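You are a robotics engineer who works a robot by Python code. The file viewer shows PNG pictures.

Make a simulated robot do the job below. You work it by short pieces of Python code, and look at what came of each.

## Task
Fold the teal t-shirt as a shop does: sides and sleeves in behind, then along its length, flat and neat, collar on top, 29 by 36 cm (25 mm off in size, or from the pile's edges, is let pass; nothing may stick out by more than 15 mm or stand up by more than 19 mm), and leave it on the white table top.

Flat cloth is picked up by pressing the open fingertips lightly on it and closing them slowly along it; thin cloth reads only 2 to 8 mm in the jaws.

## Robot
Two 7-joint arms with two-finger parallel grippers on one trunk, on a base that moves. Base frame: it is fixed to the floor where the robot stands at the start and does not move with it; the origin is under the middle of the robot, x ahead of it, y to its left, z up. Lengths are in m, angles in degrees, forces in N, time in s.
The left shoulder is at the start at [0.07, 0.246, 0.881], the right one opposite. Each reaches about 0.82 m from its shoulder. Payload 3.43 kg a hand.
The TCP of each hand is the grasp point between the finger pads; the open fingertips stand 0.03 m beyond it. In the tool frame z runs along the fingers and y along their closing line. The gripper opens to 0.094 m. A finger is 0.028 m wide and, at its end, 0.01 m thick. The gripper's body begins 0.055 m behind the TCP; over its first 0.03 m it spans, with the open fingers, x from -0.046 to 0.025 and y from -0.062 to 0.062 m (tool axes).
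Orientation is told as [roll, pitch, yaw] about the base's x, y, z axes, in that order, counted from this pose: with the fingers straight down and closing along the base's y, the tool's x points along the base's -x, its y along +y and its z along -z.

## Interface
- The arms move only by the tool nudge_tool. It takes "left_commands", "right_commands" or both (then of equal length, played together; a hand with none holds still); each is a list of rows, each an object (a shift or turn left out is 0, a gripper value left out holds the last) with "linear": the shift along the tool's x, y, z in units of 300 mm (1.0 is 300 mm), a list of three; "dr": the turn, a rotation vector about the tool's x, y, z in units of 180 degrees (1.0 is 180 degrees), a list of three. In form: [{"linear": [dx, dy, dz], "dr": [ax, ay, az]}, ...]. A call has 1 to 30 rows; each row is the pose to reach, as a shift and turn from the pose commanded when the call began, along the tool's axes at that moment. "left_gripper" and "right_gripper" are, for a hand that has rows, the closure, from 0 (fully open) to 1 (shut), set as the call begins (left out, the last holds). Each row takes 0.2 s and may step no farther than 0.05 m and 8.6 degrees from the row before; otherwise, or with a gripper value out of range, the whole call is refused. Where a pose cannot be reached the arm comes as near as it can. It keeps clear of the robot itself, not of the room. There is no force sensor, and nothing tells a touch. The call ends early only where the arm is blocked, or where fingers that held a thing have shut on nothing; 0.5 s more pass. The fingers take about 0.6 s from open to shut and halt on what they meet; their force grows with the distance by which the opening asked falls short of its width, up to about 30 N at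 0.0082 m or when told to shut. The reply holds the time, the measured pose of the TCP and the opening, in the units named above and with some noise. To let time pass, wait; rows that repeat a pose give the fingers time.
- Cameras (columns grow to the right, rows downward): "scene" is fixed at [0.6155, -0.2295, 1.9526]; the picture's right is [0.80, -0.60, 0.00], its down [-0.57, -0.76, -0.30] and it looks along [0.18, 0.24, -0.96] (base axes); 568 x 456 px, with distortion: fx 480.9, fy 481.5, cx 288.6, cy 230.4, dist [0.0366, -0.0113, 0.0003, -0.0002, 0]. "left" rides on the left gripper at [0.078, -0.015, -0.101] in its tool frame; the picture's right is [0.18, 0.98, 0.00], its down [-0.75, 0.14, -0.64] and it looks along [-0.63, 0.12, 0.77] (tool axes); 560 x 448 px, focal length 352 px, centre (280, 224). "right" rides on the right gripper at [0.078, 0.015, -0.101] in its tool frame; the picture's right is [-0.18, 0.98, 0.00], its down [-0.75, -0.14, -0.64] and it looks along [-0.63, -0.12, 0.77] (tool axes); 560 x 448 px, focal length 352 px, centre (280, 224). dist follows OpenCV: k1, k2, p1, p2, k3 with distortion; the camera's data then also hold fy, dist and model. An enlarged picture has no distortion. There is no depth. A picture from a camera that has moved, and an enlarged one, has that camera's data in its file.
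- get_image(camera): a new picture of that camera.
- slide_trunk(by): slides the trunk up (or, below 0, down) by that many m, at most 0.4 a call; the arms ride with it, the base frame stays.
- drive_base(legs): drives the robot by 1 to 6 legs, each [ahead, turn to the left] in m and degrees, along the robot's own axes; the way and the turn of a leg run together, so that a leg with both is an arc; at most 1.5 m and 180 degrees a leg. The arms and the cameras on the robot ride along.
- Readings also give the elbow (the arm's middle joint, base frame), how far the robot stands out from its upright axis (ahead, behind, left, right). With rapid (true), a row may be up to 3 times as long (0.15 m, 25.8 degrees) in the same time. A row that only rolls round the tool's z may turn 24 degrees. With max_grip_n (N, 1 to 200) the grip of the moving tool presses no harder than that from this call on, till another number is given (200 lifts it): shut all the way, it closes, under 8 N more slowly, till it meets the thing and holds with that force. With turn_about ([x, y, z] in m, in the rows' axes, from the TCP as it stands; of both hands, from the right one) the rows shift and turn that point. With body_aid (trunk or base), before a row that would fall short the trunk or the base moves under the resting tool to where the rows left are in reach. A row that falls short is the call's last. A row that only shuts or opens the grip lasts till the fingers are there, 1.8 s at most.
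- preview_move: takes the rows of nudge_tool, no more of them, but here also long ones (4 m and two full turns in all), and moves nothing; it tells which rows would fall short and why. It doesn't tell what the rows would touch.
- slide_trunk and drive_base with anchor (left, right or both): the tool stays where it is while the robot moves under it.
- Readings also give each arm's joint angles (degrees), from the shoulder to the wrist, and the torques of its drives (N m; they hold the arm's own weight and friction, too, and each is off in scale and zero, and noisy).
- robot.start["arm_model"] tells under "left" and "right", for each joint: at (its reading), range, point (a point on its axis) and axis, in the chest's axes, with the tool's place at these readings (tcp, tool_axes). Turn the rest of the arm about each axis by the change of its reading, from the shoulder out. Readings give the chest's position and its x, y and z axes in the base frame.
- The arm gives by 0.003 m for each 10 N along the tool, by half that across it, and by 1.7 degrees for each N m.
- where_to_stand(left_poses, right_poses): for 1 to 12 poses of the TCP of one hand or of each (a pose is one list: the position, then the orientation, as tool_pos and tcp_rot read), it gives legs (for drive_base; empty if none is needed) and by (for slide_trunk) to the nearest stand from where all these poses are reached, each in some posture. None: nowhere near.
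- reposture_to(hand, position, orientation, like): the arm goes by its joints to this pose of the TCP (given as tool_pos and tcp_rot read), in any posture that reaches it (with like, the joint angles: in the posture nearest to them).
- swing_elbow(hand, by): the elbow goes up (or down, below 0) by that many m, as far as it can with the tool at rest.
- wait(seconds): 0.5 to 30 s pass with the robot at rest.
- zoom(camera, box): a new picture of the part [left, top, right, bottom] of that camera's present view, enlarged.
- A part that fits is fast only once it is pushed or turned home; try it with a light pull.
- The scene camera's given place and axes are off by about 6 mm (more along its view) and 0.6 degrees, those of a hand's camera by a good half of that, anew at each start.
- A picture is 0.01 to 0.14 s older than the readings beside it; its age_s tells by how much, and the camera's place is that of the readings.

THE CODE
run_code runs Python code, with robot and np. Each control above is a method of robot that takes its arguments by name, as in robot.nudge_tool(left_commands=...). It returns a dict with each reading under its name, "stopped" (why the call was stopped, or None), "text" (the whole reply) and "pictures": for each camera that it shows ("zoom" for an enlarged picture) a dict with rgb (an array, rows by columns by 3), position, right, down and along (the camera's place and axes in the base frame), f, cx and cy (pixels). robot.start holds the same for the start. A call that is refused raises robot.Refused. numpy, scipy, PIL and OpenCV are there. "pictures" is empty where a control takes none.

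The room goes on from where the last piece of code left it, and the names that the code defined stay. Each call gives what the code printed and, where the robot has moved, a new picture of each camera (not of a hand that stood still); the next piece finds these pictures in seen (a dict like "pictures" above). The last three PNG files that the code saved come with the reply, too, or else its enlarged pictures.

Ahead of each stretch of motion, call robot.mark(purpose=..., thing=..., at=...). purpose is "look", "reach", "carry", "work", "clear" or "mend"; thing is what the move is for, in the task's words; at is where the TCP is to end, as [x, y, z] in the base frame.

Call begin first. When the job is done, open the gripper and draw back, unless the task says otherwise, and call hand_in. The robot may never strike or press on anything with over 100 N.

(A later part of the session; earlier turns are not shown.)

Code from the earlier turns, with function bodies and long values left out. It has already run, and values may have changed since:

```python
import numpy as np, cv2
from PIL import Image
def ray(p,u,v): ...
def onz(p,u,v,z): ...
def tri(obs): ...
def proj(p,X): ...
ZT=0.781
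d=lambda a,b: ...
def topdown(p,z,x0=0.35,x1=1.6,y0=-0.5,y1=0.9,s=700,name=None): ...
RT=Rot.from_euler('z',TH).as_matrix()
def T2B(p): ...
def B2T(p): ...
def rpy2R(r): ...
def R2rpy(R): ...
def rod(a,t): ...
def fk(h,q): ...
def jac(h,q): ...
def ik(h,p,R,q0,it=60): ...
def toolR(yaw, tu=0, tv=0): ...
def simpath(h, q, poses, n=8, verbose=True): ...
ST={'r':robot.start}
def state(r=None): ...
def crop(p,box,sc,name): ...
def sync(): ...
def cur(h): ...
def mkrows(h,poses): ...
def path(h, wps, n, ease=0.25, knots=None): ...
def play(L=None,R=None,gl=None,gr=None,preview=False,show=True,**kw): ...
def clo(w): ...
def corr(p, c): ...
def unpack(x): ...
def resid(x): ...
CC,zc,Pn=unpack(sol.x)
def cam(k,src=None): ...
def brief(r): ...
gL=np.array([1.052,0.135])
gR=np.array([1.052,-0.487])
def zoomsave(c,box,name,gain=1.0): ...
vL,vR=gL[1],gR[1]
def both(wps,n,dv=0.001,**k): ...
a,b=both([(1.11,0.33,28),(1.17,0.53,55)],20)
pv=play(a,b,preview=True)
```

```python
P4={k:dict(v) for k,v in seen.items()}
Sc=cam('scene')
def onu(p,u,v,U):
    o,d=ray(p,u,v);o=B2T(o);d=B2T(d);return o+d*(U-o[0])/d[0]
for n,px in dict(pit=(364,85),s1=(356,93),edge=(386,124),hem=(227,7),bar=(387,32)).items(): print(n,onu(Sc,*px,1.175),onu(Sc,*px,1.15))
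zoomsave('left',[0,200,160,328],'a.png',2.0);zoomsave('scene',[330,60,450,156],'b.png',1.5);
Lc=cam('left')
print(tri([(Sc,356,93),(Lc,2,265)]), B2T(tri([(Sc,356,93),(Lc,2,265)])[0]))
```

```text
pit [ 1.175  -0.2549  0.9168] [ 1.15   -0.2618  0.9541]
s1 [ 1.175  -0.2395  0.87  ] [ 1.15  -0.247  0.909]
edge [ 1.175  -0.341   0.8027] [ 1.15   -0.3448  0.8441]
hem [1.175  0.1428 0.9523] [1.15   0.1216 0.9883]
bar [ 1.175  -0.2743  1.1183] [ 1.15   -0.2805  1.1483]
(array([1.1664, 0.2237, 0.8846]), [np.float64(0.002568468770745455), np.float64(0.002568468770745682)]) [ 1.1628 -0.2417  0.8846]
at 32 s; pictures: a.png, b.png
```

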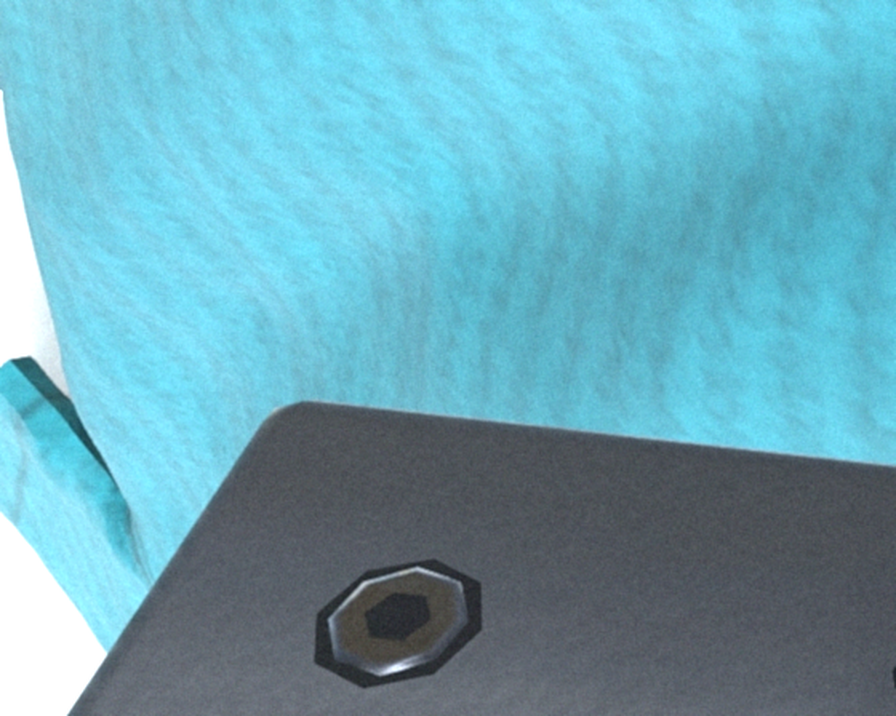

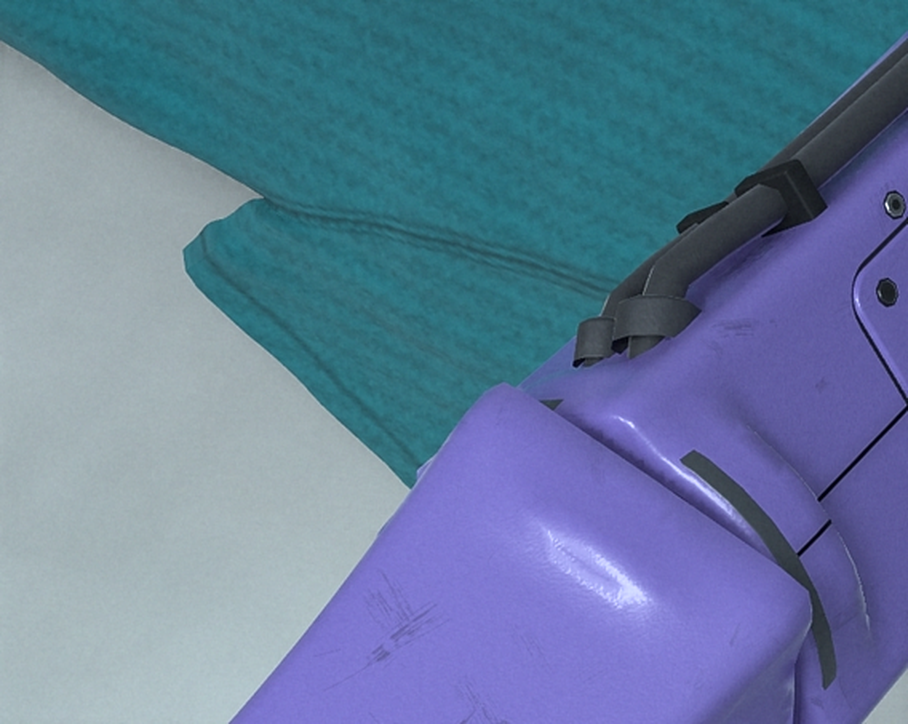

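```python
def qnow(h): return np.array(ST['r'][h+'_joint angles'])
def stand():
    r=ST['r'];x,y,hd=r['robot x, y, heading'];c=B2T(r['chest position']);return (c[0],c[1],hd-22.6,c[2])
s1=stand();print(s1)
for ur,tend in ((0.165,0),(0.165,10),(0.165,25)):
    s2=(ur,)+s1[1:]
    print('----',ur,tend)
    for h,v in (('left',vL),('right',vR)):
        simpath(h,qnow(h),[([1.12,v,ZT+0.50],toolR(-90,52),s1),([0.97,v,ZT+0.37],toolR(-90,42),s1),([0.97,v,ZT+0.37],toolR(-90,42),s2),([0.77,v,ZT+0.18],toolR(-90,15+tend/2),s2),([0.66,v,ZT+0.075],toolR(-90,5+tend*.8),s2),([0.575,v,ZT+0.012],toolR(-90,tend),s2)],n=12)
```

```text
(np.float64(0.4222227558941038), np.float64(-0.15430746710768087), 0.1999999999999993, np.float64(1.2014))
---- 0.165 0
left [1.12 0.14 1.28] err 0.000/0.000 [159.  19.  13.  84. -30. -34. -61.] elbow [0.62 0.18 1.45] vmin 0.18
left [0.97 0.14 1.15] err 0.000/0.000 [170.  54.  20. 123. -76. -56. -20.] elbow [0.55 0.32 1.37] vmin 0.18
left [0.97 0.14 1.15] err 0.000/0.000 [116.  22.  49.  44. -48. -56. -59.] elbow [0.49 0.18 1.31] vmin 0.18
left [0.77 0.14 0.96] err 0.000/0.000 [126.  39.  33.  91. -54. -57. -40.] elbow [0.44 0.26 1.32] vmin 0.20
left [0.66 0.14 0.86] err 0.000/0.000 [123.  42.  25. 105. -63. -49. -32.] elbow [0.44 0.28 1.3 ] vmin 0.26
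left [0.57 0.14 0.79] err 0.000/0.000 [119.  42.  18. 114. -76. -41. -24.] elbow [0.44 0.28 1.28] vmin 0.28
right [ 1.12 -0.49  1.28] err 0.000/0.000 [159.   1. -13.  82.  35. -32.  69.] elbow [ 0.62 -0.41  1.46] vmin -0.41
right [ 0.97 -0.49  1.15] err 0.000/0.000 [170. -15. -23. 121.  79. -33.  27.] elbow [ 0.57 -0.34  1.48] vmin -0.42
right [ 0.97 -0.49  1.15] err 0.000/0.000 [119.  -5. -36.  42.  65. -53.  77.] elbow [ 0.5  -0.39  1.32] vmin -0.39
right [ 0.77 -0.49  0.96] err 0.000/0.000 [128. -15. -29.  90.  66. -48.  58.] elbow [ 0.47 -0.34  1.36] vmin -0.38
right [ 0.66 -0.49  0.86] err 0.000/0.000 [124. -13. -24. 104.  69. -38.  44.] elbow [ 0.49 -0.34  1.34] vmin -0.34
right [ 0.57 -0.49  0.79] err 0.000/0.000 [120.  -7. -19. 113.  73. -25.  28.] elbow [ 0.5  -0.37  1.32] vmin -0.37
---- 0.165 10
left [1.12 0.14 1.28] err 0.000/0.000 [159.  19.  13.  84. -30. -34. -61.] elbow [0.62 0.18 1.45] vmin 0.18
left [0.97 0.14 1.15] err 0.000/0.000 [170.  54.  20. 123. -76. -56. -20.] elbow [0.55 0.32 1.37] vmin 0.18
left [0.97 0.14 1.15] err 0.000/0.000 [116.  22.  49.  44. -48. -56. -59.] elbow [0.49 0.18 1.31] vmin 0.18
left [0.77 0.14 0.96] err 0.000/0.000 [129.  40.  30.  96. -62. -50. -36.] elbow [0.43 0.27 1.33] vmin 0.20
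left [0.66 0.14 0.86] err 0.000/0.000 [127.  41.  19. 112. -80. -39. -22.] elbow [0.43 0.28 1.31] vmin 0.27
left [0.57 0.14 0.79] err 0.000/0.000 [ 121.   44.   14.  121. -104.  -36.   -2.] elbow [0.43 0.29 1.29] vmin 0.28
right [ 1.12 -0.49  1.28] err 0.000/0.000 [159.   1. -13.  82.  35. -32.  69.] elbow [ 0.62 -0.41  1.46] vmin -0.41
right [ 0.97 -0.49  1.15] err 0.000/0.000 [170. -15. -23. 121.  79. -33.  27.] elbow [ 0.57 -0.34  1.48] vmin -0.42
right [ 0.97 -0.49  1.15] err 0.000/0.000 [119.  -5. -36.  42.  65. -53.  77.] elbow [ 0.5  -0.39  1.32] vmin -0.39
right [ 0.77 -0.49  0.96] err 0.000/0.000 [131. -14. -26.  94.  70. -40.  49.] elbow [ 0.47 -0.34  1.37] vmin -0.38
right [ 0.66 -0.49  0.86] err 0.000/0.000 [129.  -6. -18. 110.  77. -23.  23.] elbow [ 0.48 -0.38  1.36] vmin -0.38
right [ 0.57 -0.49  0.79] err 0.000/0.000 [123.   1. -15. 120. 119. -17. -27.] elbow [ 0.49 -0.41  1.33] vmin -0.46
---- 0.165 25
left [1.12 0.14 1.28] err 0.000/0.000 [159.  19.  13.  84. -30. -34. -61.] elbow [0.62 0.18 1.45] vmin 0.18
left [0.97 0.14 1.15] err 0.000/0.000 [170.  54.  20. 123. -76. -56. -20.] elbow [0.55 0.32 1.37] vmin 0.18
left [0.97 0.14 1.15] err 0.000/0.000 [116.  22.  49.  44. -48. -56. -59.] elbow [0.49 0.18 1.31] vmin 0.18
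left [0.77 0.14 0.96] err 0.000/0.000 [133.  39.  24. 102. -76. -39. -27.] elbow [0.42 0.27 1.34] vmin 0.20
left [0.66 0.14 0.86] err 0.000/0.000 [ 128.   46.   17.  120. -116.  -37.    6.] elbow [0.41 0.3  1.31] vmin 0.27
left [0.57 0.14 0.79] err 0.000/0.000 [ 116.   59.   17.  128. -140.  -48.   23.] elbow [0.39 0.34 1.25] vmin 0.30
right [ 1.12 -0.49  1.28] err 0.000/0.000 [159.   1. -13.  82.  35. -32.  69.] elbow [ 0.62 -0.41  1.46] vmin -0.41
right [ 0.97 -0.49  1.15] err 0.000/0.000 [170. -15. -23. 121.  79. -33.  27.] elbow [ 0.57 -0.34  1.48] vmin -0.42
right [ 0.97 -0.49  1.15] err 0.000/0.000 [119.  -5. -36.  42.  65. -53.  77.] elbow [ 0.5  -0.39  1.32] vmin -0.39
right [ 0.77 -0.49  0.96] err 0.000/0.000 [136.  -8. -20. 101.  77. -27.  30.] elbow [ 0.46 -0.37  1.39] vmin -0.38
right [ 0.66 -0.49  0.86] err 0.000/0.000 [129.  -5. -17. 118. 133. -26. -31.] elbow [ 0.48 -0.39  1.36] vmin -0.44
right [ 0.57 -0.49  0.79] err 0.000/0.000 [116. -10. -20. 127. 160. -47. -43.] elbow [ 0.51 -0.36  1.3 ] vmin -0.38
at 32 s; pictures: none, as the robot has not moved
```

```python
a,b=both([(1.125,0.503,53),(0.985,0.385,46)],11)
r=play(a,b)
P5={k:robot.get_image(camera=k)['pictures'][k] for k in ('scene',)}
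r=robot.drive_base(legs=[[-0.245,0]],anchor='both');ST['r']=r;state();sync()
zoomsave('scene',[200,20,500,260],'c.png',1.4);
```

```text
left meas-cmd [ 0.0013 -0.0001 -0.0008]
right meas-cmd [ 0.0009  0.0001 -0.0001]
t 34.4 base uv [ 0.4236 -0.1561] head 0.2 zs 1.2011 stopped None
  left tip [0.9864 0.1359 1.1652] zax [ 0.7218 -0.0012 -0.6921] open 0.0038 q [169.5, 52.8, 20.3, 121.5, -80.0, -51.7, -18.7] tau [9.15, -7.28, 6.48, -5.44, -0.46, 0.15, 0.03] elb [0.55 0.32 1.38]
  right tip [ 0.9859 -0.4879  1.1659] zax [ 0.7193  0.     -0.6947] open 0.0049 q [169.7, -14.6, -23.0, 120.1, 84.6, -32.0, 21.8] tau [10.26, -0.59, -3.83, -7.97, 0.34, 0.18, 0.08] elb [ 0.57 -0.34  1.48]
t 40.2 base uv [ 0.1777 -0.1547] head 0.5 zs 1.2013 stopped None
  left tip [0.9856 0.1356 1.1652] zax [ 0.7193 -0.0012 -0.6947] open 0.0038 q [118.7, 23.5, 46.5, 47.8, -50.6, -49.7, -58.0] tau [19.62, -1.69, 4.15, -5.65, -0.32, 0.62, 0.07] elb [0.5  0.19 1.32]
  right tip [ 0.9855 -0.4885  1.1656] zax [ 0.7193  0.     -0.6947] open 0.0049 q [121.8, -5.6, -34.7, 46.2, 66.3, -47.7, 71.4] tau [19.78, 0.15, -4.14, -7.95, 0.25, 0.55, 0.09] elb [ 0.51 -0.39  1.33]
at 40 s; pictures: scene, right, left, c.png
```

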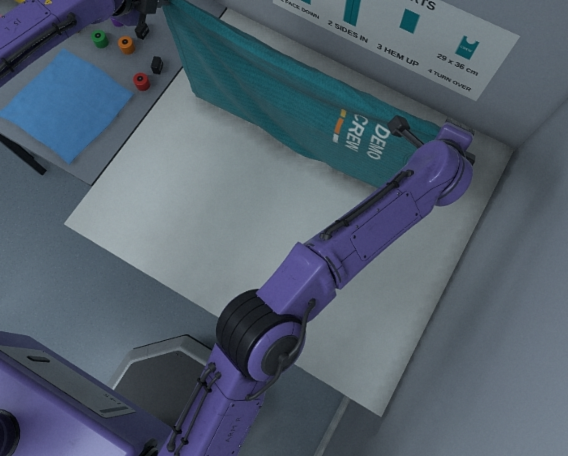

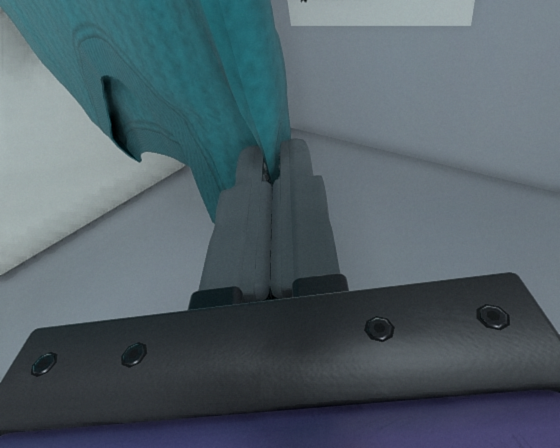

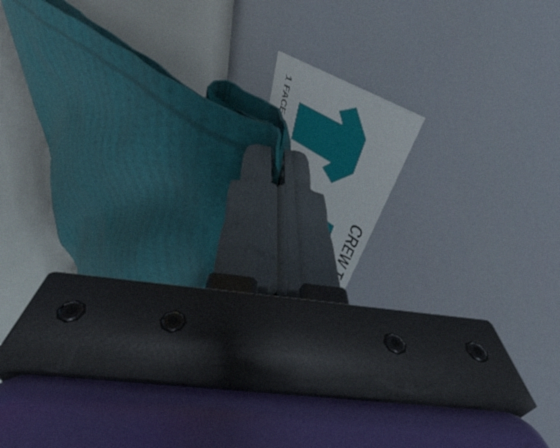

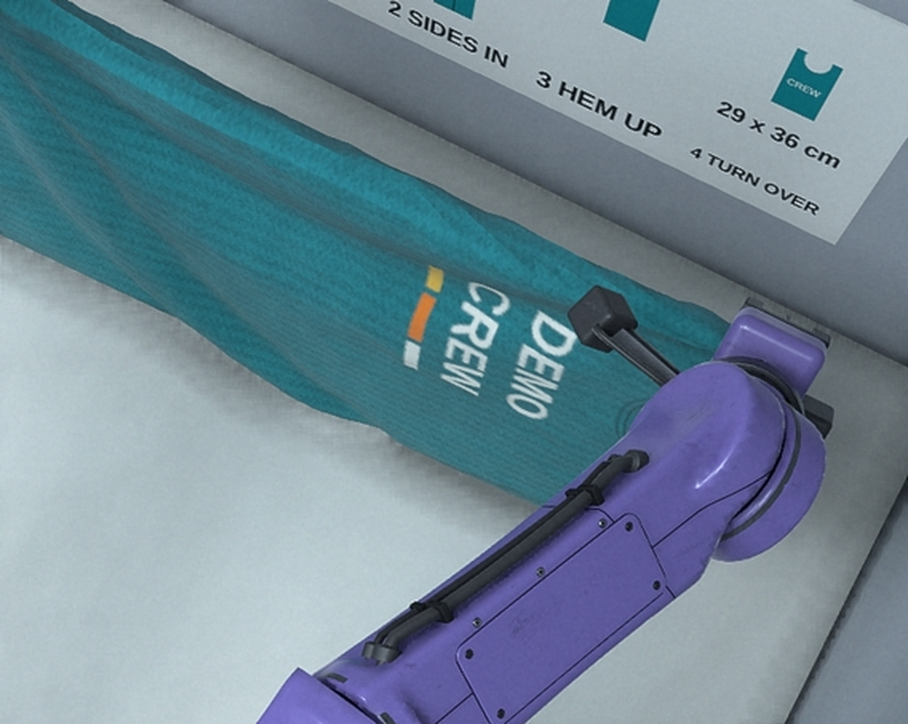

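```python
a,b=both([(0.925,0.35,36),(0.765,0.19,16),(0.64,0.06,7),(0.585,0.022,4)],24)
r=play(a,b)
def tview(p,name,z=0.785,u0=0.45,u1=1.32,v0=-0.7,v1=0.28,s=1000,gain=1.3):
    h=int((u1-u0)*s);w=int((v1-v0)*s)
    U,V=np.meshgrid(u1-np.arange(h)/s,v1-np.arange(w)/s,indexing='ij')
    X=np.stack([U.ravel(),V.ravel(),np.full(U.size,z)],-1)@RT.T
    uv=proj(p,X).reshape(h,w,2).astype(np.float32)
    im=cv2.remap(np.clip(p['rgb']*gain,0,255).astype(np.uint8),uv[...,0],uv[...,1],cv2.INTER_CUBIC)
    raw=im.copy()
    for x in np.arange(np.ceil(u0*20)/20,u1,0.05):
        rr=int(round((u1-x)*s));cv2.line(im,(0,rr),(10,rr),(255,255,0),1);cv2.putText(im,f'{x:.2f}',(12,rr+4),0,0.4,(255,255,0),1)
        for y in np.arange(np.ceil(v0*20)/20,v1,0.05): cv2.circle(im,(int(round((v1-y)*s)),rr),1,(255,80,0),-1)
    for y in np.arange(np.ceil(v0*20)/20,v1,0.05):
        c=int(round((v1-y)*s));cv2.line(im,(c,0),(c,10),(255,255,0),1);cv2.putText(im,f'{y:.2f}',(c-16,22),0,0.35,(255,255,0),1)
    if name: Image.fromarray(im).save(name)
    return raw
def sview(name='top.png',box=[60,20,500,400],**k):
    p=corr(robot.zoom(camera='scene',box=box)['pictures']['zoom'],CC['s']);return tview(p,name,**k)
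sview();
```

```text
left meas-cmd [0.0001 0.0002 0.0003]
right meas-cmd [0.0001 0.0004 0.0003]
t 46.6 base uv [ 0.1777 -0.1547] head 0.5 zs 1.2019 stopped None
  left tip [0.5851 0.1363 0.8033] zax [ 0.0698  0.0017 -0.9976] open 0.0035 q [123.7, 40.9, 13.4, 118.3, -84.5, -36.3, -17.3] tau [11.26, -3.96, 3.77, -0.94, 0.06, -0.07, -0.03] elb [0.45 0.28 1.3 ]
  right tip [ 0.5851 -0.4876  0.8033] zax [ 0.0715 -0.0015 -0.9974] open 0.0046 q [125.9, 6.2, -11.8, 117.1, 57.0, -9.5, 26.5] tau [13.59, -1.13, -1.58, -1.94, -0.04, 0.01, -0.03] elb [ 0.5  -0.44  1.35]
at 47 s; pictures: scene, right, left, top.png
```

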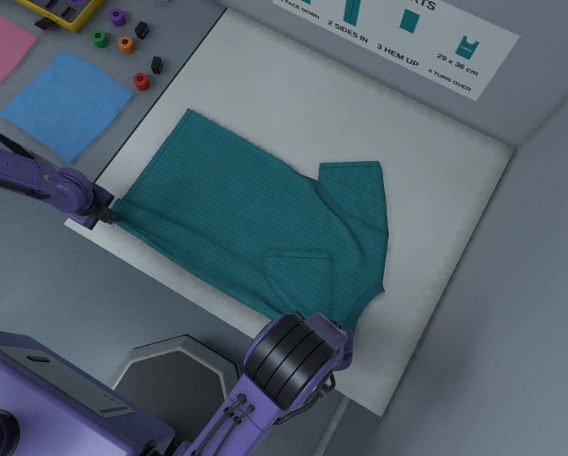

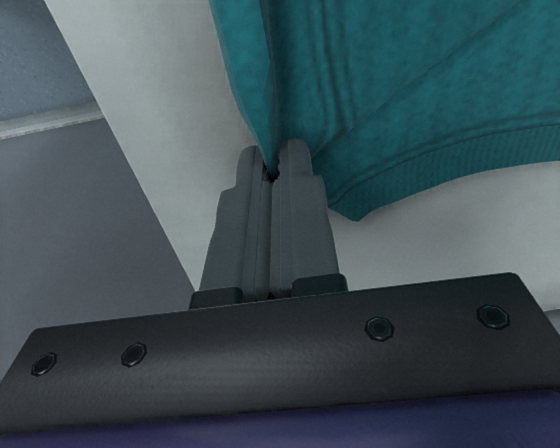

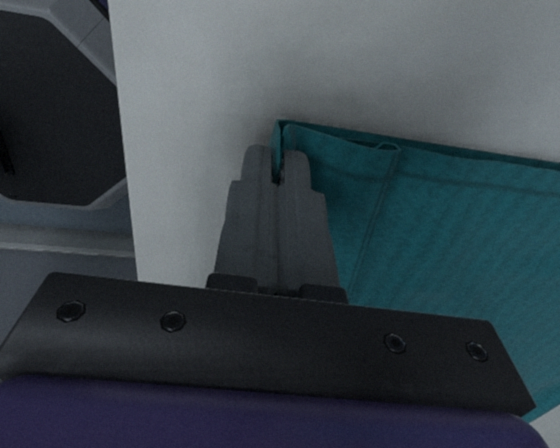

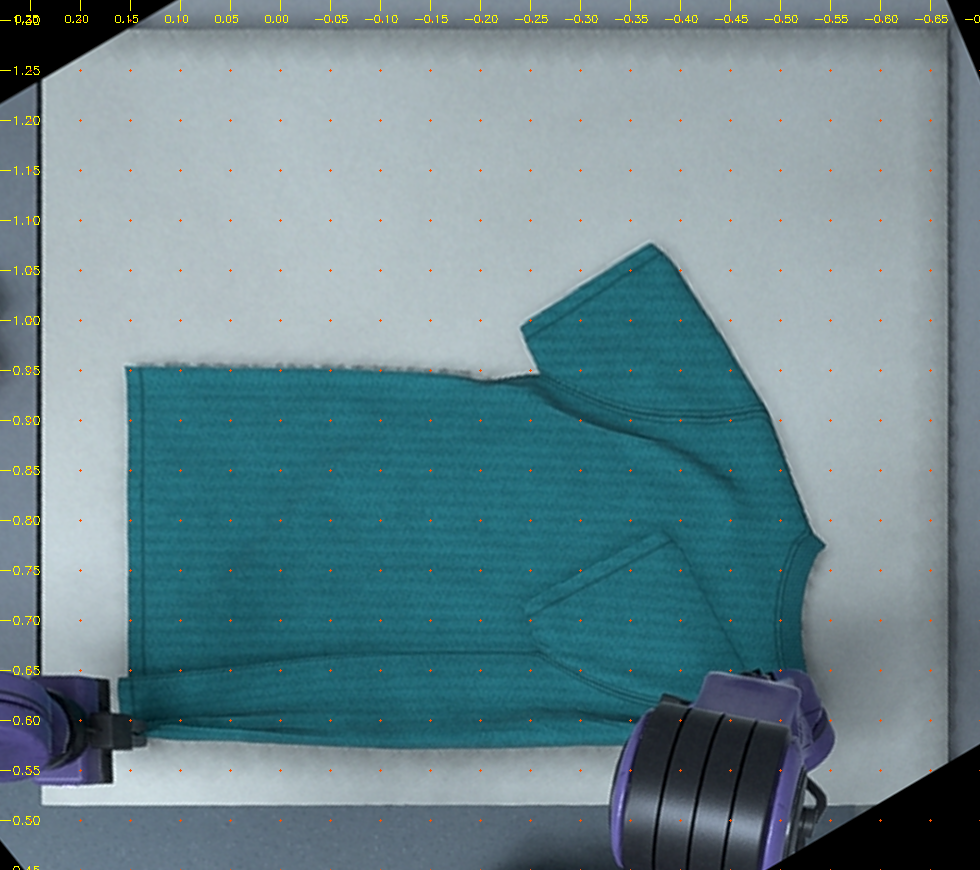

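```python
a,b=both([(0.577,0.011,4)],3)
r=play(a,b,show=False)
robot.mark(purpose='clear',thing='teal t-shirt, first side fold',at=list(T2B([0.56,-0.18,ZT+0.12])))
r=play([cur('left')]*3,[cur('right')]*3,gl=clo(0.04),gr=clo(0.04))
```

```text
left meas-cmd [0.0003 0.0005 0.0002]
right meas-cmd [ 0.0002 -0.0003  0.0005]
t 49.0 base uv [ 0.1777 -0.1547] head 0.5 zs 1.2019 stopped None
  left tip [0.5773 0.1365 0.7922] zax [ 0.0698 -0.     -0.9976] open 0.0397 q [122.1, 40.5, 12.9, 118.6, -88.7, -34.7, -14.2] tau [11.58, -3.99, 4.07, -0.67, 0.01, 0.12, 0.05] elb [0.45 0.28 1.3 ]
  right tip [ 0.5773 -0.4884  0.7925] zax [ 0.0715 -0.0015 -0.9974] open 0.0397 q [124.8, 9.7, -10.3, 117.4, 55.8, -5.5, 23.5] tau [12.54, -1.08, -0.92, -2.43, 0.1, -0.09, 0.03] elb [ 0.5  -0.45  1.34]
at 49 s; pictures: scene, right, left
```

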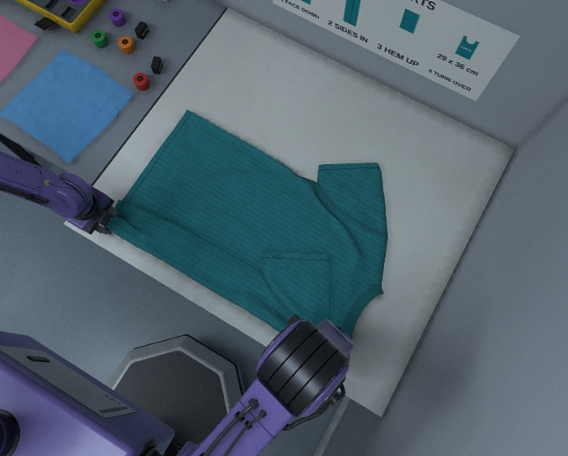

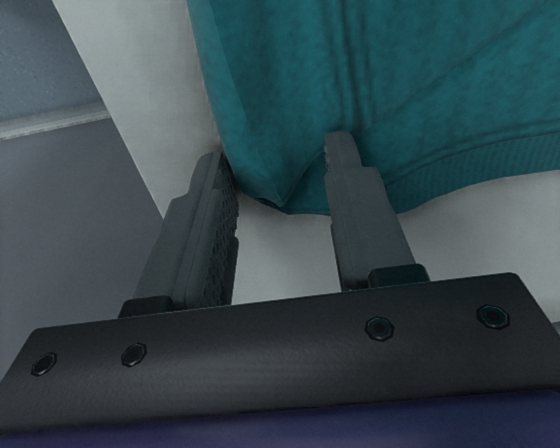

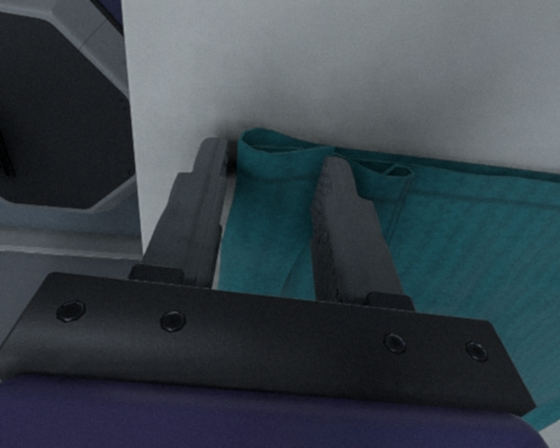

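```python
s1=stand()
for zs,ur,tend in ((1.1,0.38,5),(1.1,0.38,30),(1.06,0.37,20)):
    print('----',zs,ur,tend)
    s1b=s1[:3]+(zs,);s2=(ur,s1[1],s1[2],zs);du=ur-s1[0]
    for h,v,up,ue,ha in (('left',0.133,0.925,0.815,0.05),('right',-0.372,1.04,0.70,0.145)):
        simpath(h,qnow(h),[([0.59,cur(h)[0][1],ZT+0.08],toolR(-90),s1),([up-du,v,ZT+0.08+1.2-zs],toolR(-90),s1),([up,v,ZT+0.08],toolR(-90),s2),([up,v,ZT],toolR(-90),s2),([0.865,v,ZT+ha],toolR(-90,tend/2),s2),([ue,v,ZT+0.015],toolR(-90,tend),s2)],n=12)
```

```text
---- 1.1 0.38 5
left [0.59 0.14 0.86] err 0.000/0.000 [133.  43.  15. 119. -65. -48. -29.] elbow [0.42 0.29 1.33] vmin 0.28
left [0.72 0.13 0.96] err 0.000/0.000 [129.  36.  30.  91. -36. -71. -42.] elbow [0.45 0.25 1.33] vmin 0.25
left [0.92 0.13 0.86] err 0.000/0.000 [129.  36.  30.  91. -36. -71. -42.] elbow [0.65 0.25 1.23] vmin 0.25
left [0.92 0.13 0.78] err 0.000/0.000 [119.  34.  30.  89. -42. -61. -44.] elbow [0.68 0.25 1.2 ] vmin 0.25
left [0.86 0.13 0.83] err 0.000/0.000 [136.  42.  22. 109. -49. -59. -36.] elbow [0.62 0.28 1.24] vmin 0.25
left [0.82 0.13 0.8 ] err 0.000/0.000 [140.  44.  14. 121. -65. -48. -28.] elbow [0.61 0.29 1.25] vmin 0.28
right [ 0.59 -0.49  0.86] err 0.000/0.000 [133.  -7. -19. 118.  57. -29.  43.] elbow [ 0.48 -0.37  1.38] vmin -0.44
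right [ 0.84 -0.37  0.96] err 0.000/0.000 [113. -15. -25.  51.  53. -80. 104.] elbow [ 0.52 -0.34  1.29] vmin -0.36
right [ 1.04 -0.37  0.86] err 0.000/0.000 [113. -15. -24.  51.  53. -80. 104.] elbow [ 0.72 -0.34  1.19] vmin -0.34
right [ 1.04 -0.37  0.78] err 0.000/0.000 [103. -14. -25.  47.  52. -73. 102.] elbow [ 0.73 -0.34  1.14] vmin -0.34
right [ 0.86 -0.37  0.93] err 0.000/0.000 [156. -23.  -9. 110.  49. -58.  85.] elbow [ 0.59 -0.29  1.33] vmin -0.33
right [ 0.7  -0.37  0.8 ] err 0.005/0.005 [152.  -8.   5. 144.  43.  -6.  59.] elbow [ 0.61 -0.36  1.34] vmin -0.36
---- 1.1 0.38 30
left [0.59 0.14 0.86] err 0.000/0.000 [133.  43.  15. 119. -65. -48. -29.] elbow [0.42 0.29 1.33] vmin 0.28
left [0.72 0.13 0.96] err 0.000/0.000 [129.  36.  30.  91. -36. -71. -42.] elbow [0.45 0.25 1.33] vmin 0.25
left [0.92 0.13 0.86] err 0.000/0.000 [129.  36.  30.  91. -36. -71. -42.] elbow [0.65 0.25 1.23] vmin 0.25
left [0.92 0.13 0.78] err 0.000/0.000 [119.  34.  30.  89. -42. -61. -44.] elbow [0.68 0.25 1.2 ] vmin 0.25
left [0.86 0.13 0.83] err 0.000/0.000 [144.  42.  14. 120. -71. -43. -25.] elbow [0.6  0.28 1.26] vmin 0.25
left [0.82 0.13 0.8 ] err 0.000/0.000 [ 145.   55.    4.  138. -127.  -46.   16.] elbow [0.56 0.33 1.22] vmin 0.28
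right [ 0.59 -0.49  0.86] err 0.000/0.000 [133.  -7. -19. 118.  57. -29.  43.] elbow [ 0.48 -0.37  1.38] vmin -0.44
right [ 0.84 -0.37  0.96] err 0.000/0.000 [113. -15. -25.  51.  53. -80. 104.] elbow [ 0.52 -0.34  1.29] vmin -0.36
right [ 1.04 -0.37  0.86] err 0.000/0.000 [113. -15. -24.  51.  53. -80. 104.] elbow [ 0.72 -0.34  1.19] vmin -0.34
right [ 1.04 -0.37  0.78] err 0.000/0.000 [103. -14. -25.  47.  52. -73. 102.] elbow [ 0.73 -0.34  1.14] vmin -0.34
right [ 0.86 -0.37  0.93] err 0.000/0.000 [163. -23.  -5. 121.  53. -39.  71.] elbow [ 0.56 -0.29  1.35] vmin -0.33
right [ 0.7  -0.37  0.8 ] err 0.064/0.064 [144. -23.  10. 144.  -7.  25. 109.] elbow [ 0.63 -0.28  1.3 ] vmin -0.39
---- 1.06 0.37 20
left [0.59 0.14 0.86] err 0.000/0.000 [133.  43.  15. 119. -65. -48. -29.] elbow [0.42 0.29 1.33] vmin 0.28
left [0.73 0.13 1.  ] err 0.000/0.000 [132.  35.  31.  88. -31. -76. -42.] elbow [0.44 0.25 1.35] vmin 0.25
left [0.92 0.13 0.86] err 0.000/0.000 [132.  35.  31.  88. -30. -77. -42.] elbow [0.64 0.25 1.21] vmin 0.25
left [0.92 0.13 0.78] err 0.000/0.000 [123.  34.  30.  88. -38. -66. -45.] elbow [0.66 0.24 1.17] vmin 0.24
left [0.86 0.13 0.83] err 0.000/0.000 [145.  43.  20. 114. -54. -56. -33.] elbow [0.58 0.28 1.22] vmin 0.25
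left [0.82 0.13 0.8 ] err 0.000/0.000 [153.  46.   6. 132. -89. -41. -11.] elbow [0.55 0.3  1.23] vmin 0.29
right [ 0.59 -0.49  0.86] err 0.000/0.000 [133.  -7. -19. 118.  57. -29.  43.] elbow [ 0.48 -0.37  1.38] vmin -0.44
right [ 0.85 -0.37  1.  ] err 0.000/0.000 [114. -13. -24.  45.  54. -87. 108.] elbow [ 0.52 -0.35  1.29] vmin -0.36
right [ 1.04 -0.37  0.86] err 0.000/0.000 [114. -13. -24.  45.  54. -87. 109.] elbow [ 0.71 -0.35  1.15] vmin -0.35
right [ 1.04 -0.37  0.78] err 0.000/0.000 [105. -13. -25.  44.  53. -79. 105.] elbow [ 0.72 -0.35  1.11] vmin -0.35
right [ 0.86 -0.37  0.93] err 0.000/0.000 [163. -23.  -8. 113.  49. -54.  83.] elbow [ 0.55 -0.29  1.31] vmin -0.33
right [ 0.7  -0.37  0.8 ] err 0.046/0.046 [159.  -6.   8. 144. -11.  -4. 114.] elbow [ 0.57 -0.36  1.32] vmin -0.38
at 49 s; pictures: none, as the robot has not moved
```

```python
robot.mark(purpose='reach',thing='teal t-shirt, far hem corner and far sleeve tip',at=list(T2B([1.04,-0.372,ZT+0.03])))
a=path('left',[([0.575,0.136,ZT+0.05],toolR(-90,2)),([0.72,0.133,ZT+0.18],toolR(-90))],13)
b=path('right',[([0.575,-0.488,ZT+0.05],toolR(-90,2)),([0.835,-0.372,ZT+0.18],toolR(-90))],13)
r=play(a,b)
sview(u0=0.48,u1=1.15,v0=-0.62,v1=0.22,s=1300);
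```

```text
left meas-cmd [-0.0003  0.      0.0002]
right meas-cmd [-0.0008  0.0001  0.0002]
t 52.2 base uv [ 0.1777 -0.1547] head 0.5 zs 1.2015 stopped None
  left tip [0.7197 0.133  0.9612] zax [ 0.  0. -1.] open 0.0397 q [129.7, 36.7, 29.3, 92.3, -35.9, -70.2, -42.0] tau [14.17, -4.25, 5.91, -4.6, 0.03, 0.16, 0.05] elb [0.45 0.25 1.34]
  right tip [ 0.8342 -0.3719  0.9612] zax [-0.0017  0.0017 -1.    ] open 0.0397 q [114.9, -10.1, -14.0, 51.6, 40.5, -77.1, 107.2] tau [19.95, 0.82, -2.26, -7.27, 0.01, -0.14, 0.0] elb [ 0.52 -0.36  1.3 ]
at 52 s; pictures: scene, right, left, top.png
```

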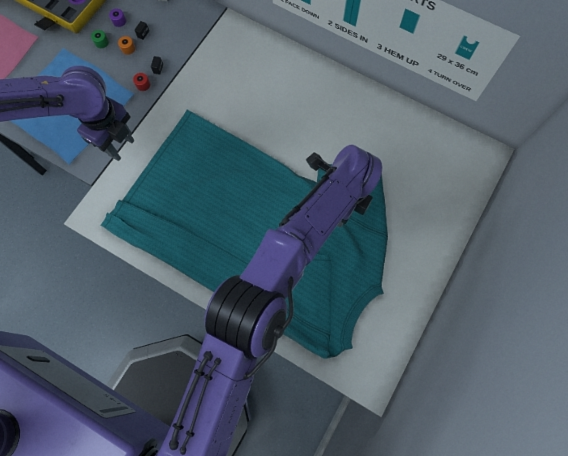

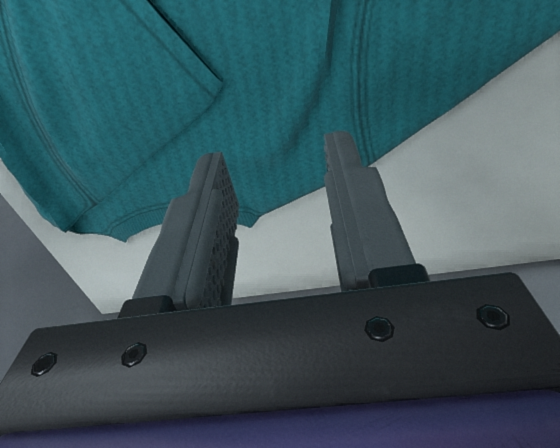

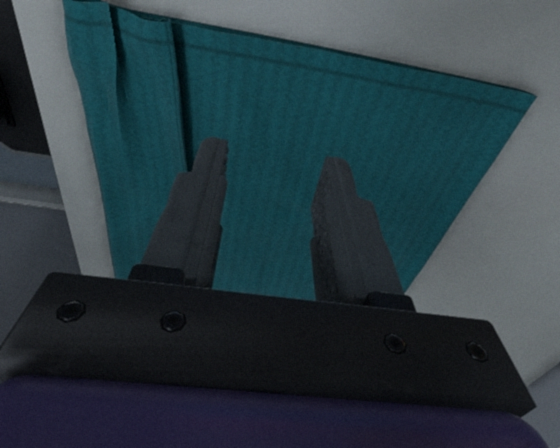

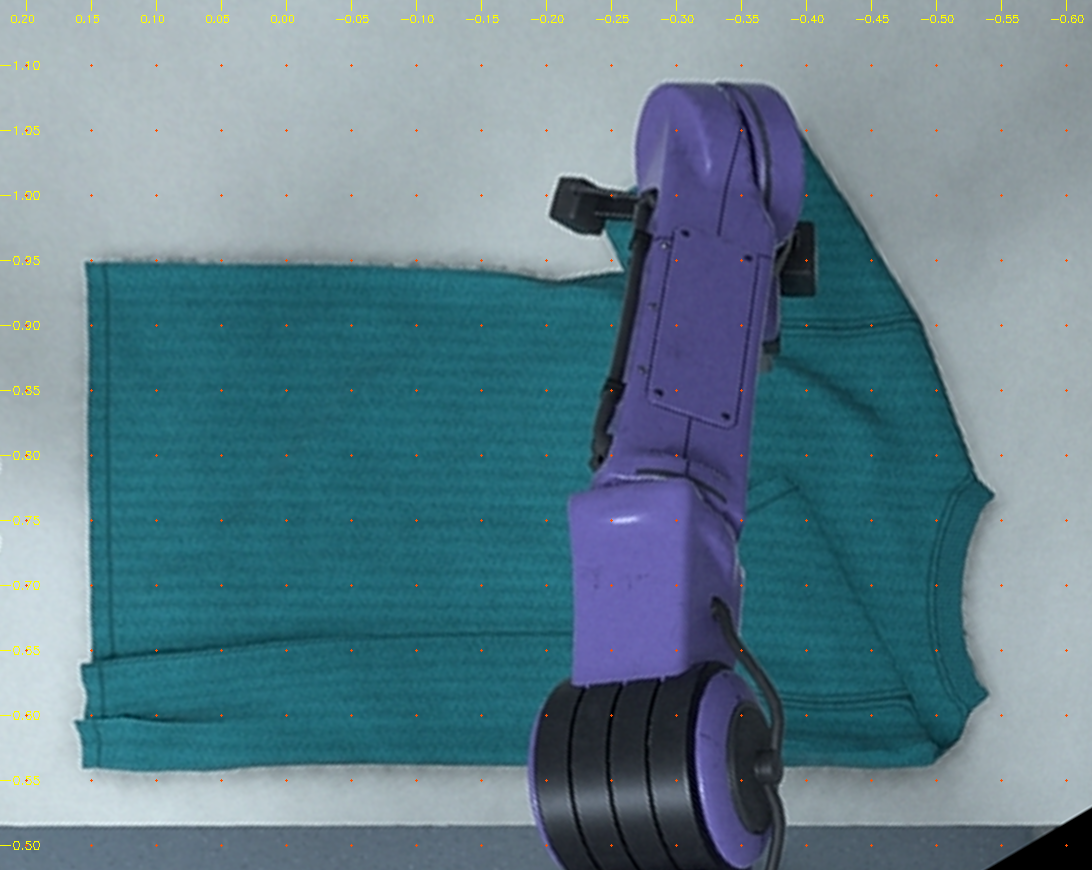

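```python
P6={k:dict(v) for k,v in seen.items()}
zoomsave('left',[50,0,200,120],'a.png',2.2);zoomsave('right',[0,130,160,258],'b.png',1.7);zoomsave('scene',[85,180,175,252],'c.png',1.6);
```

```text
at 52 s; pictures: a.png, b.png, c.png
```

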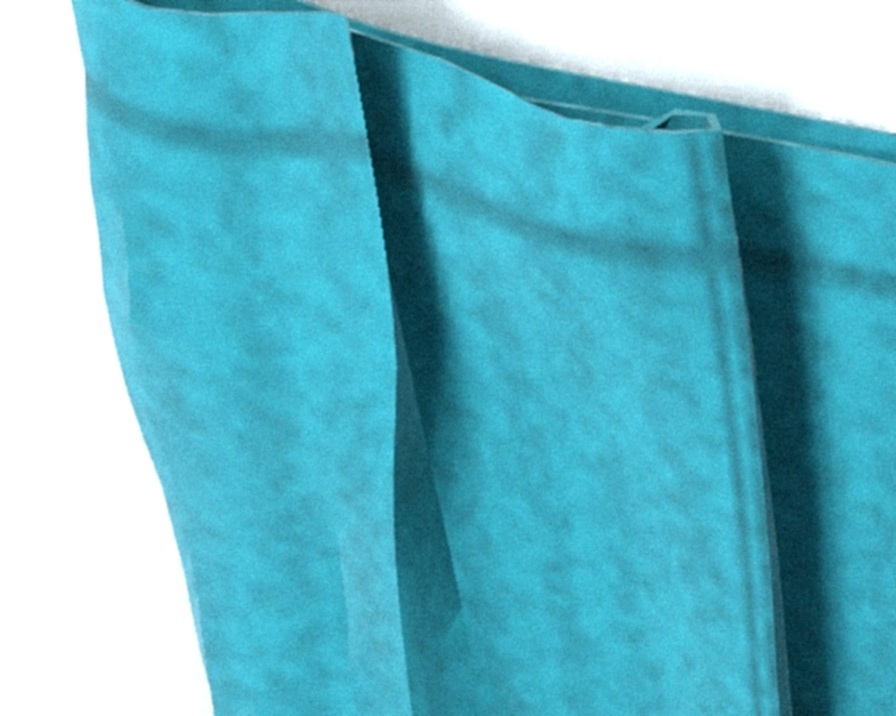

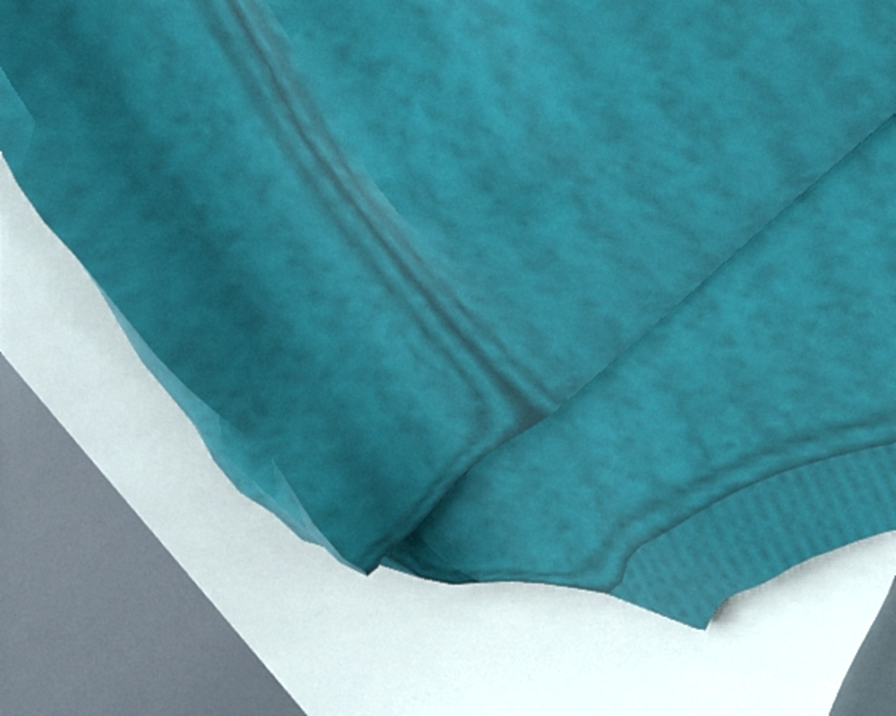

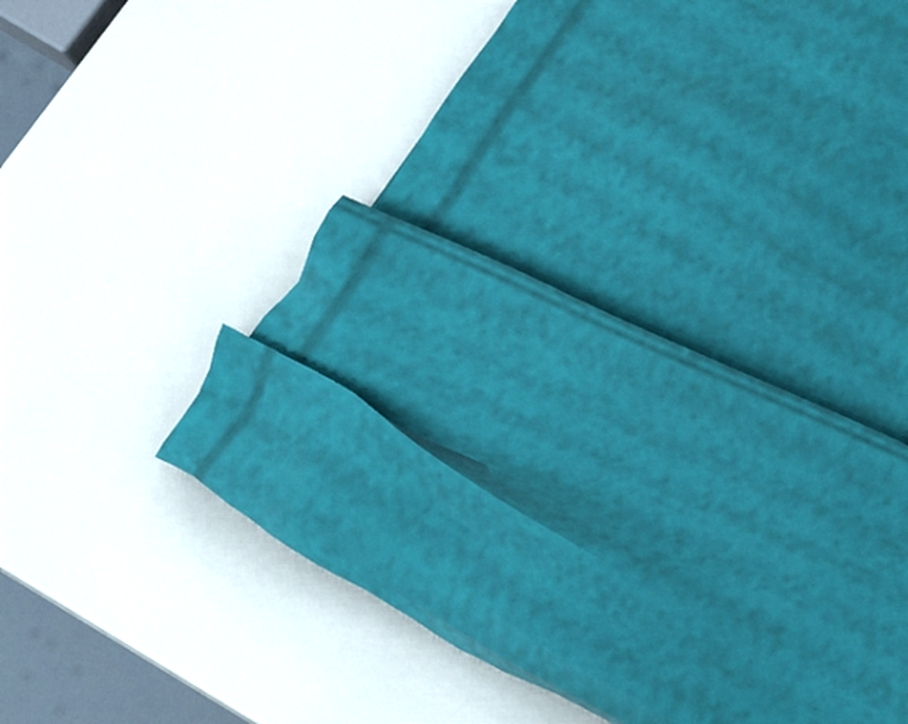

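```python
def Z(c,box,name=None,gain=1.6):
    p=zoomsave(c,box,name or '/tmp/x.png',gain);return corr(p,CC[c[0]])
zl=Z('left',[50,0,200,120]);zs_=Z('scene',[85,180,175,252])
def T(*obs):
    X,res=tri([(p,u/1.6,v/1.6) for p,u,v in obs]);return B2T(X),np.round(res[0],4)
print('pleat top',T((zl,348,16),(zs_,222,325)))
print('flap corner',T((zl,722,128),(zs_,343,197)))
print('flap dip',T((zl,565,119),(zs_,300,283)))
zr=Z('right',[0,130,160,258]);zs2=Z('scene',[300,305,390,377],'c.png')
print('far hem corner',B2T(onz(cam('left'),537,95,0.784)))
```

```text
pleat top (array([0.5941, 0.1534, 0.8013]), np.float64(0.0003))
flap corner (array([0.6373, 0.149 , 0.7993]), np.float64(0.0))
flap dip (array([0.6152, 0.1461, 0.7942]), np.float64(0.0018))
far hem corner [0.9489 0.1461 0.784 ]
at 52 s; pictures: x.png, c.png
```

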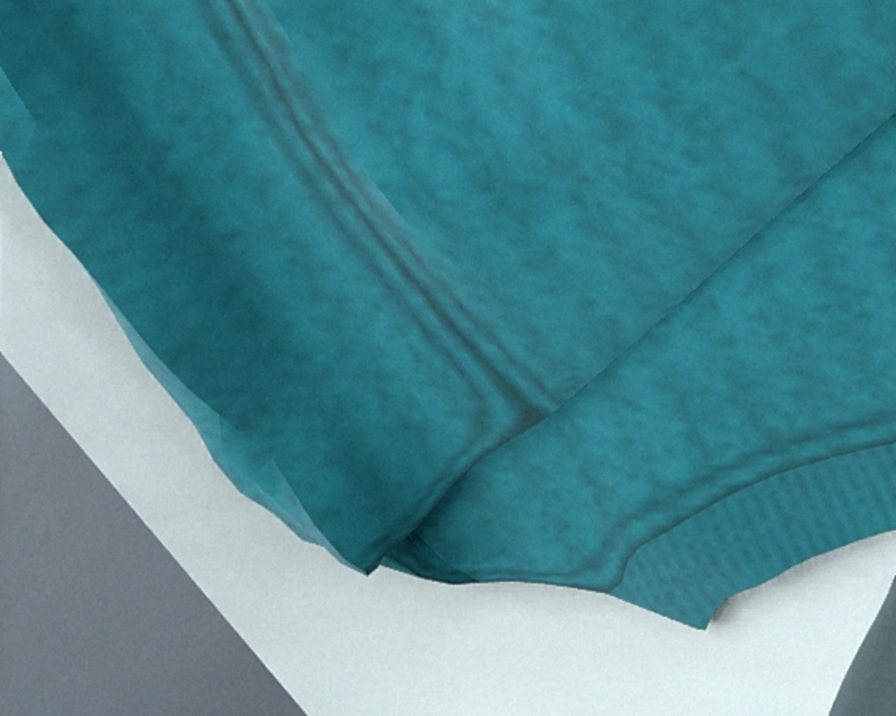

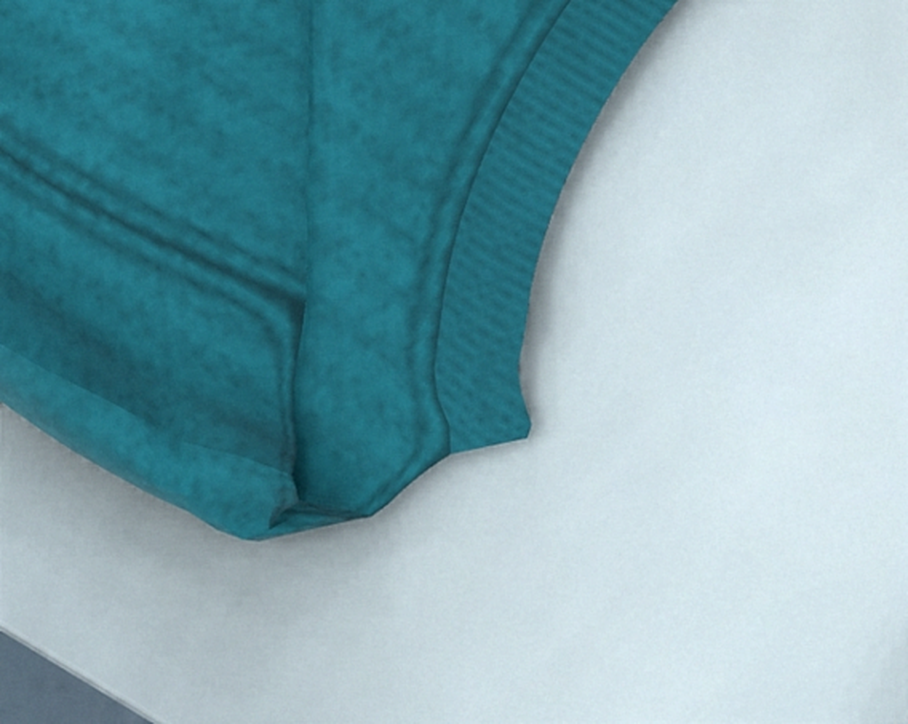

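```python
r=robot.drive_base(legs=[[0.205,0]]);ST['r']=r;state()
r=robot.slide_trunk(by=-0.11);ST['r']=r;state();sync()
```

```text
t 54.0 base uv [ 0.3834 -0.1547] head 0.4 zs 1.2016 stopped None
  left tip [0.9228 0.1348 0.9626] zax [ 0.0035  0.     -1.    ] open 0.0397 q [129.7, 36.7, 29.3, 92.2, -35.9, -70.1, -42.0] tau [14.89, -3.24, 5.93, -3.85, -0.13, 0.22, 0.07] elb [0.65 0.25 1.34]
  right tip [ 1.038  -0.37    0.9632] zax [ 0.0035  0.0017 -1.    ] open 0.0397 q [115.0, -10.1, -13.9, 51.8, 40.5, -76.9, 107.0] tau [19.58, 0.64, -2.77, -7.1, 0.06, -0.04, 0.02] elb [ 0.73 -0.35  1.3 ]
t 56.0 base uv [ 0.3836 -0.1547] head 0.4 zs 1.0921 stopped None
  left tip [0.9255 0.1347 0.8517] zax [ 0.0017  0.     -1.    ] open 0.0397 q [129.7, 36.7, 29.2, 92.2, -35.9, -70.0, -42.1] tau [14.39, -4.11, 5.75, -4.3, -0.07, 0.22, 0.02] elb [0.65 0.25 1.23]
  right tip [ 1.0405 -0.3702  0.8521] zax [ 0.      0.0017 -1.    ] open 0.0397 q [114.9, -10.2, -14.2, 51.7, 40.8, -77.0, 107.0] tau [18.61, 0.73, -2.72, -7.21, 0.05, -0.02, 0.04] elb [ 0.73 -0.35  1.19]
at 56 s; pictures: scene, right, left
```

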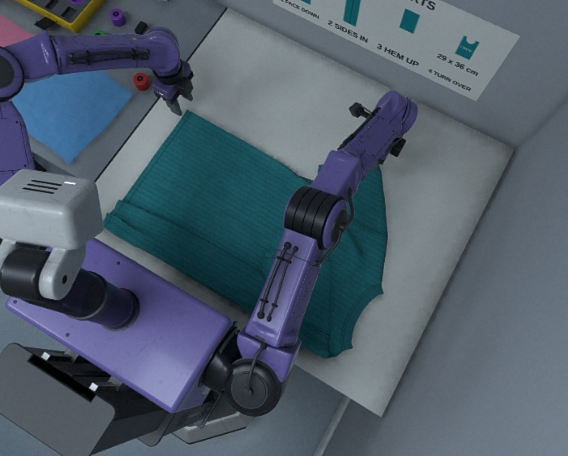

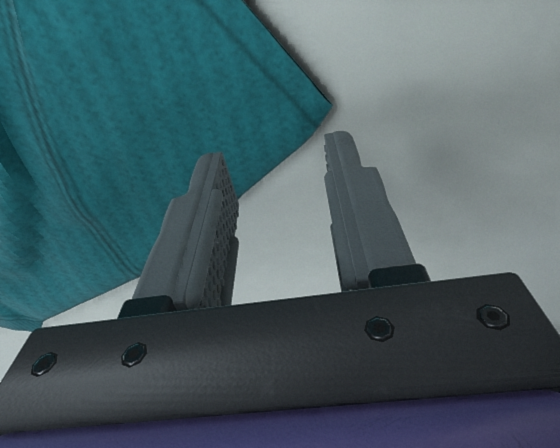

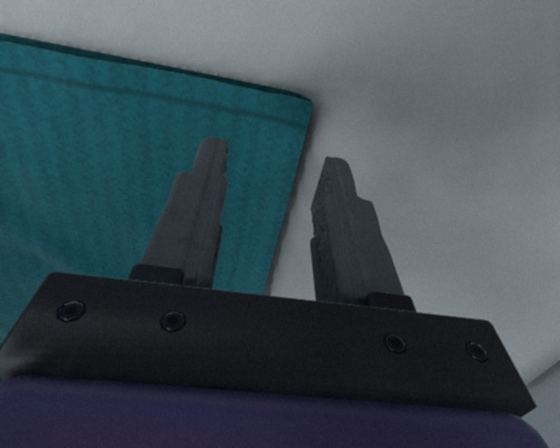

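```python
P7={k:dict(v) for k,v in seen.items()}
Lc,Rc_,Sc=cam('left'),cam('right'),cam('scene')
for z in (0.784,0.79):
    print(z,'L corner',B2T(onz(Lc,313,100,z)),'edge',B2T(onz(Lc,268,290,z)),'hem',B2T(onz(Lc,0,36,z)),'S',B2T(onz(Sc,188,111,z)))
    print(z,'R tip',B2T(onz(Rc_,333,105,z)),'cuff',B2T(onz(Rc_,241,0,z)),'top',B2T(onz(Rc_,240,199,z)),'sh',B2T(onz(Rc_,138,279,z)))
print(B2T(tri([(Lc,313,100),(cam('left',P6),537,95)])[0]),B2T(tri([(Lc,313,100),(Sc,188,111)])[0]))
zoomsave('left',[230,50,360,154],'a.png',2.0);zoomsave('right',[230,30,380,150],'b.png',1.6);
```

```text
0.784 L corner [0.9443 0.1463 0.784 ] edge [ 0.9464 -0.0241  0.784 ] hem [0.7796 0.1491 0.784 ] S [0.9457 0.1485 0.784 ]
0.784 R tip [ 1.0709 -0.3743  0.784 ] cuff [ 1.0322 -0.3149  0.784 ] top [ 1.0016 -0.4286  0.784 ] sh [ 0.8956 -0.4931  0.784 ]
0.79 L corner [0.9433 0.1484 0.79  ] edge [ 0.9453 -0.0169  0.79  ] hem [0.7836 0.1512 0.79  ] S [0.9433 0.1454 0.79  ]
0.79 R tip [ 1.0704 -0.3718  0.79  ] cuff [ 1.0329 -0.3143  0.79  ] top [ 1.0032 -0.4245  0.79  ] sh [ 0.9005 -0.487   0.79  ]
[0.9433 0.1481 0.7907] [0.9442 0.1472 0.7867]
at 56 s; pictures: a.png, b.png
```

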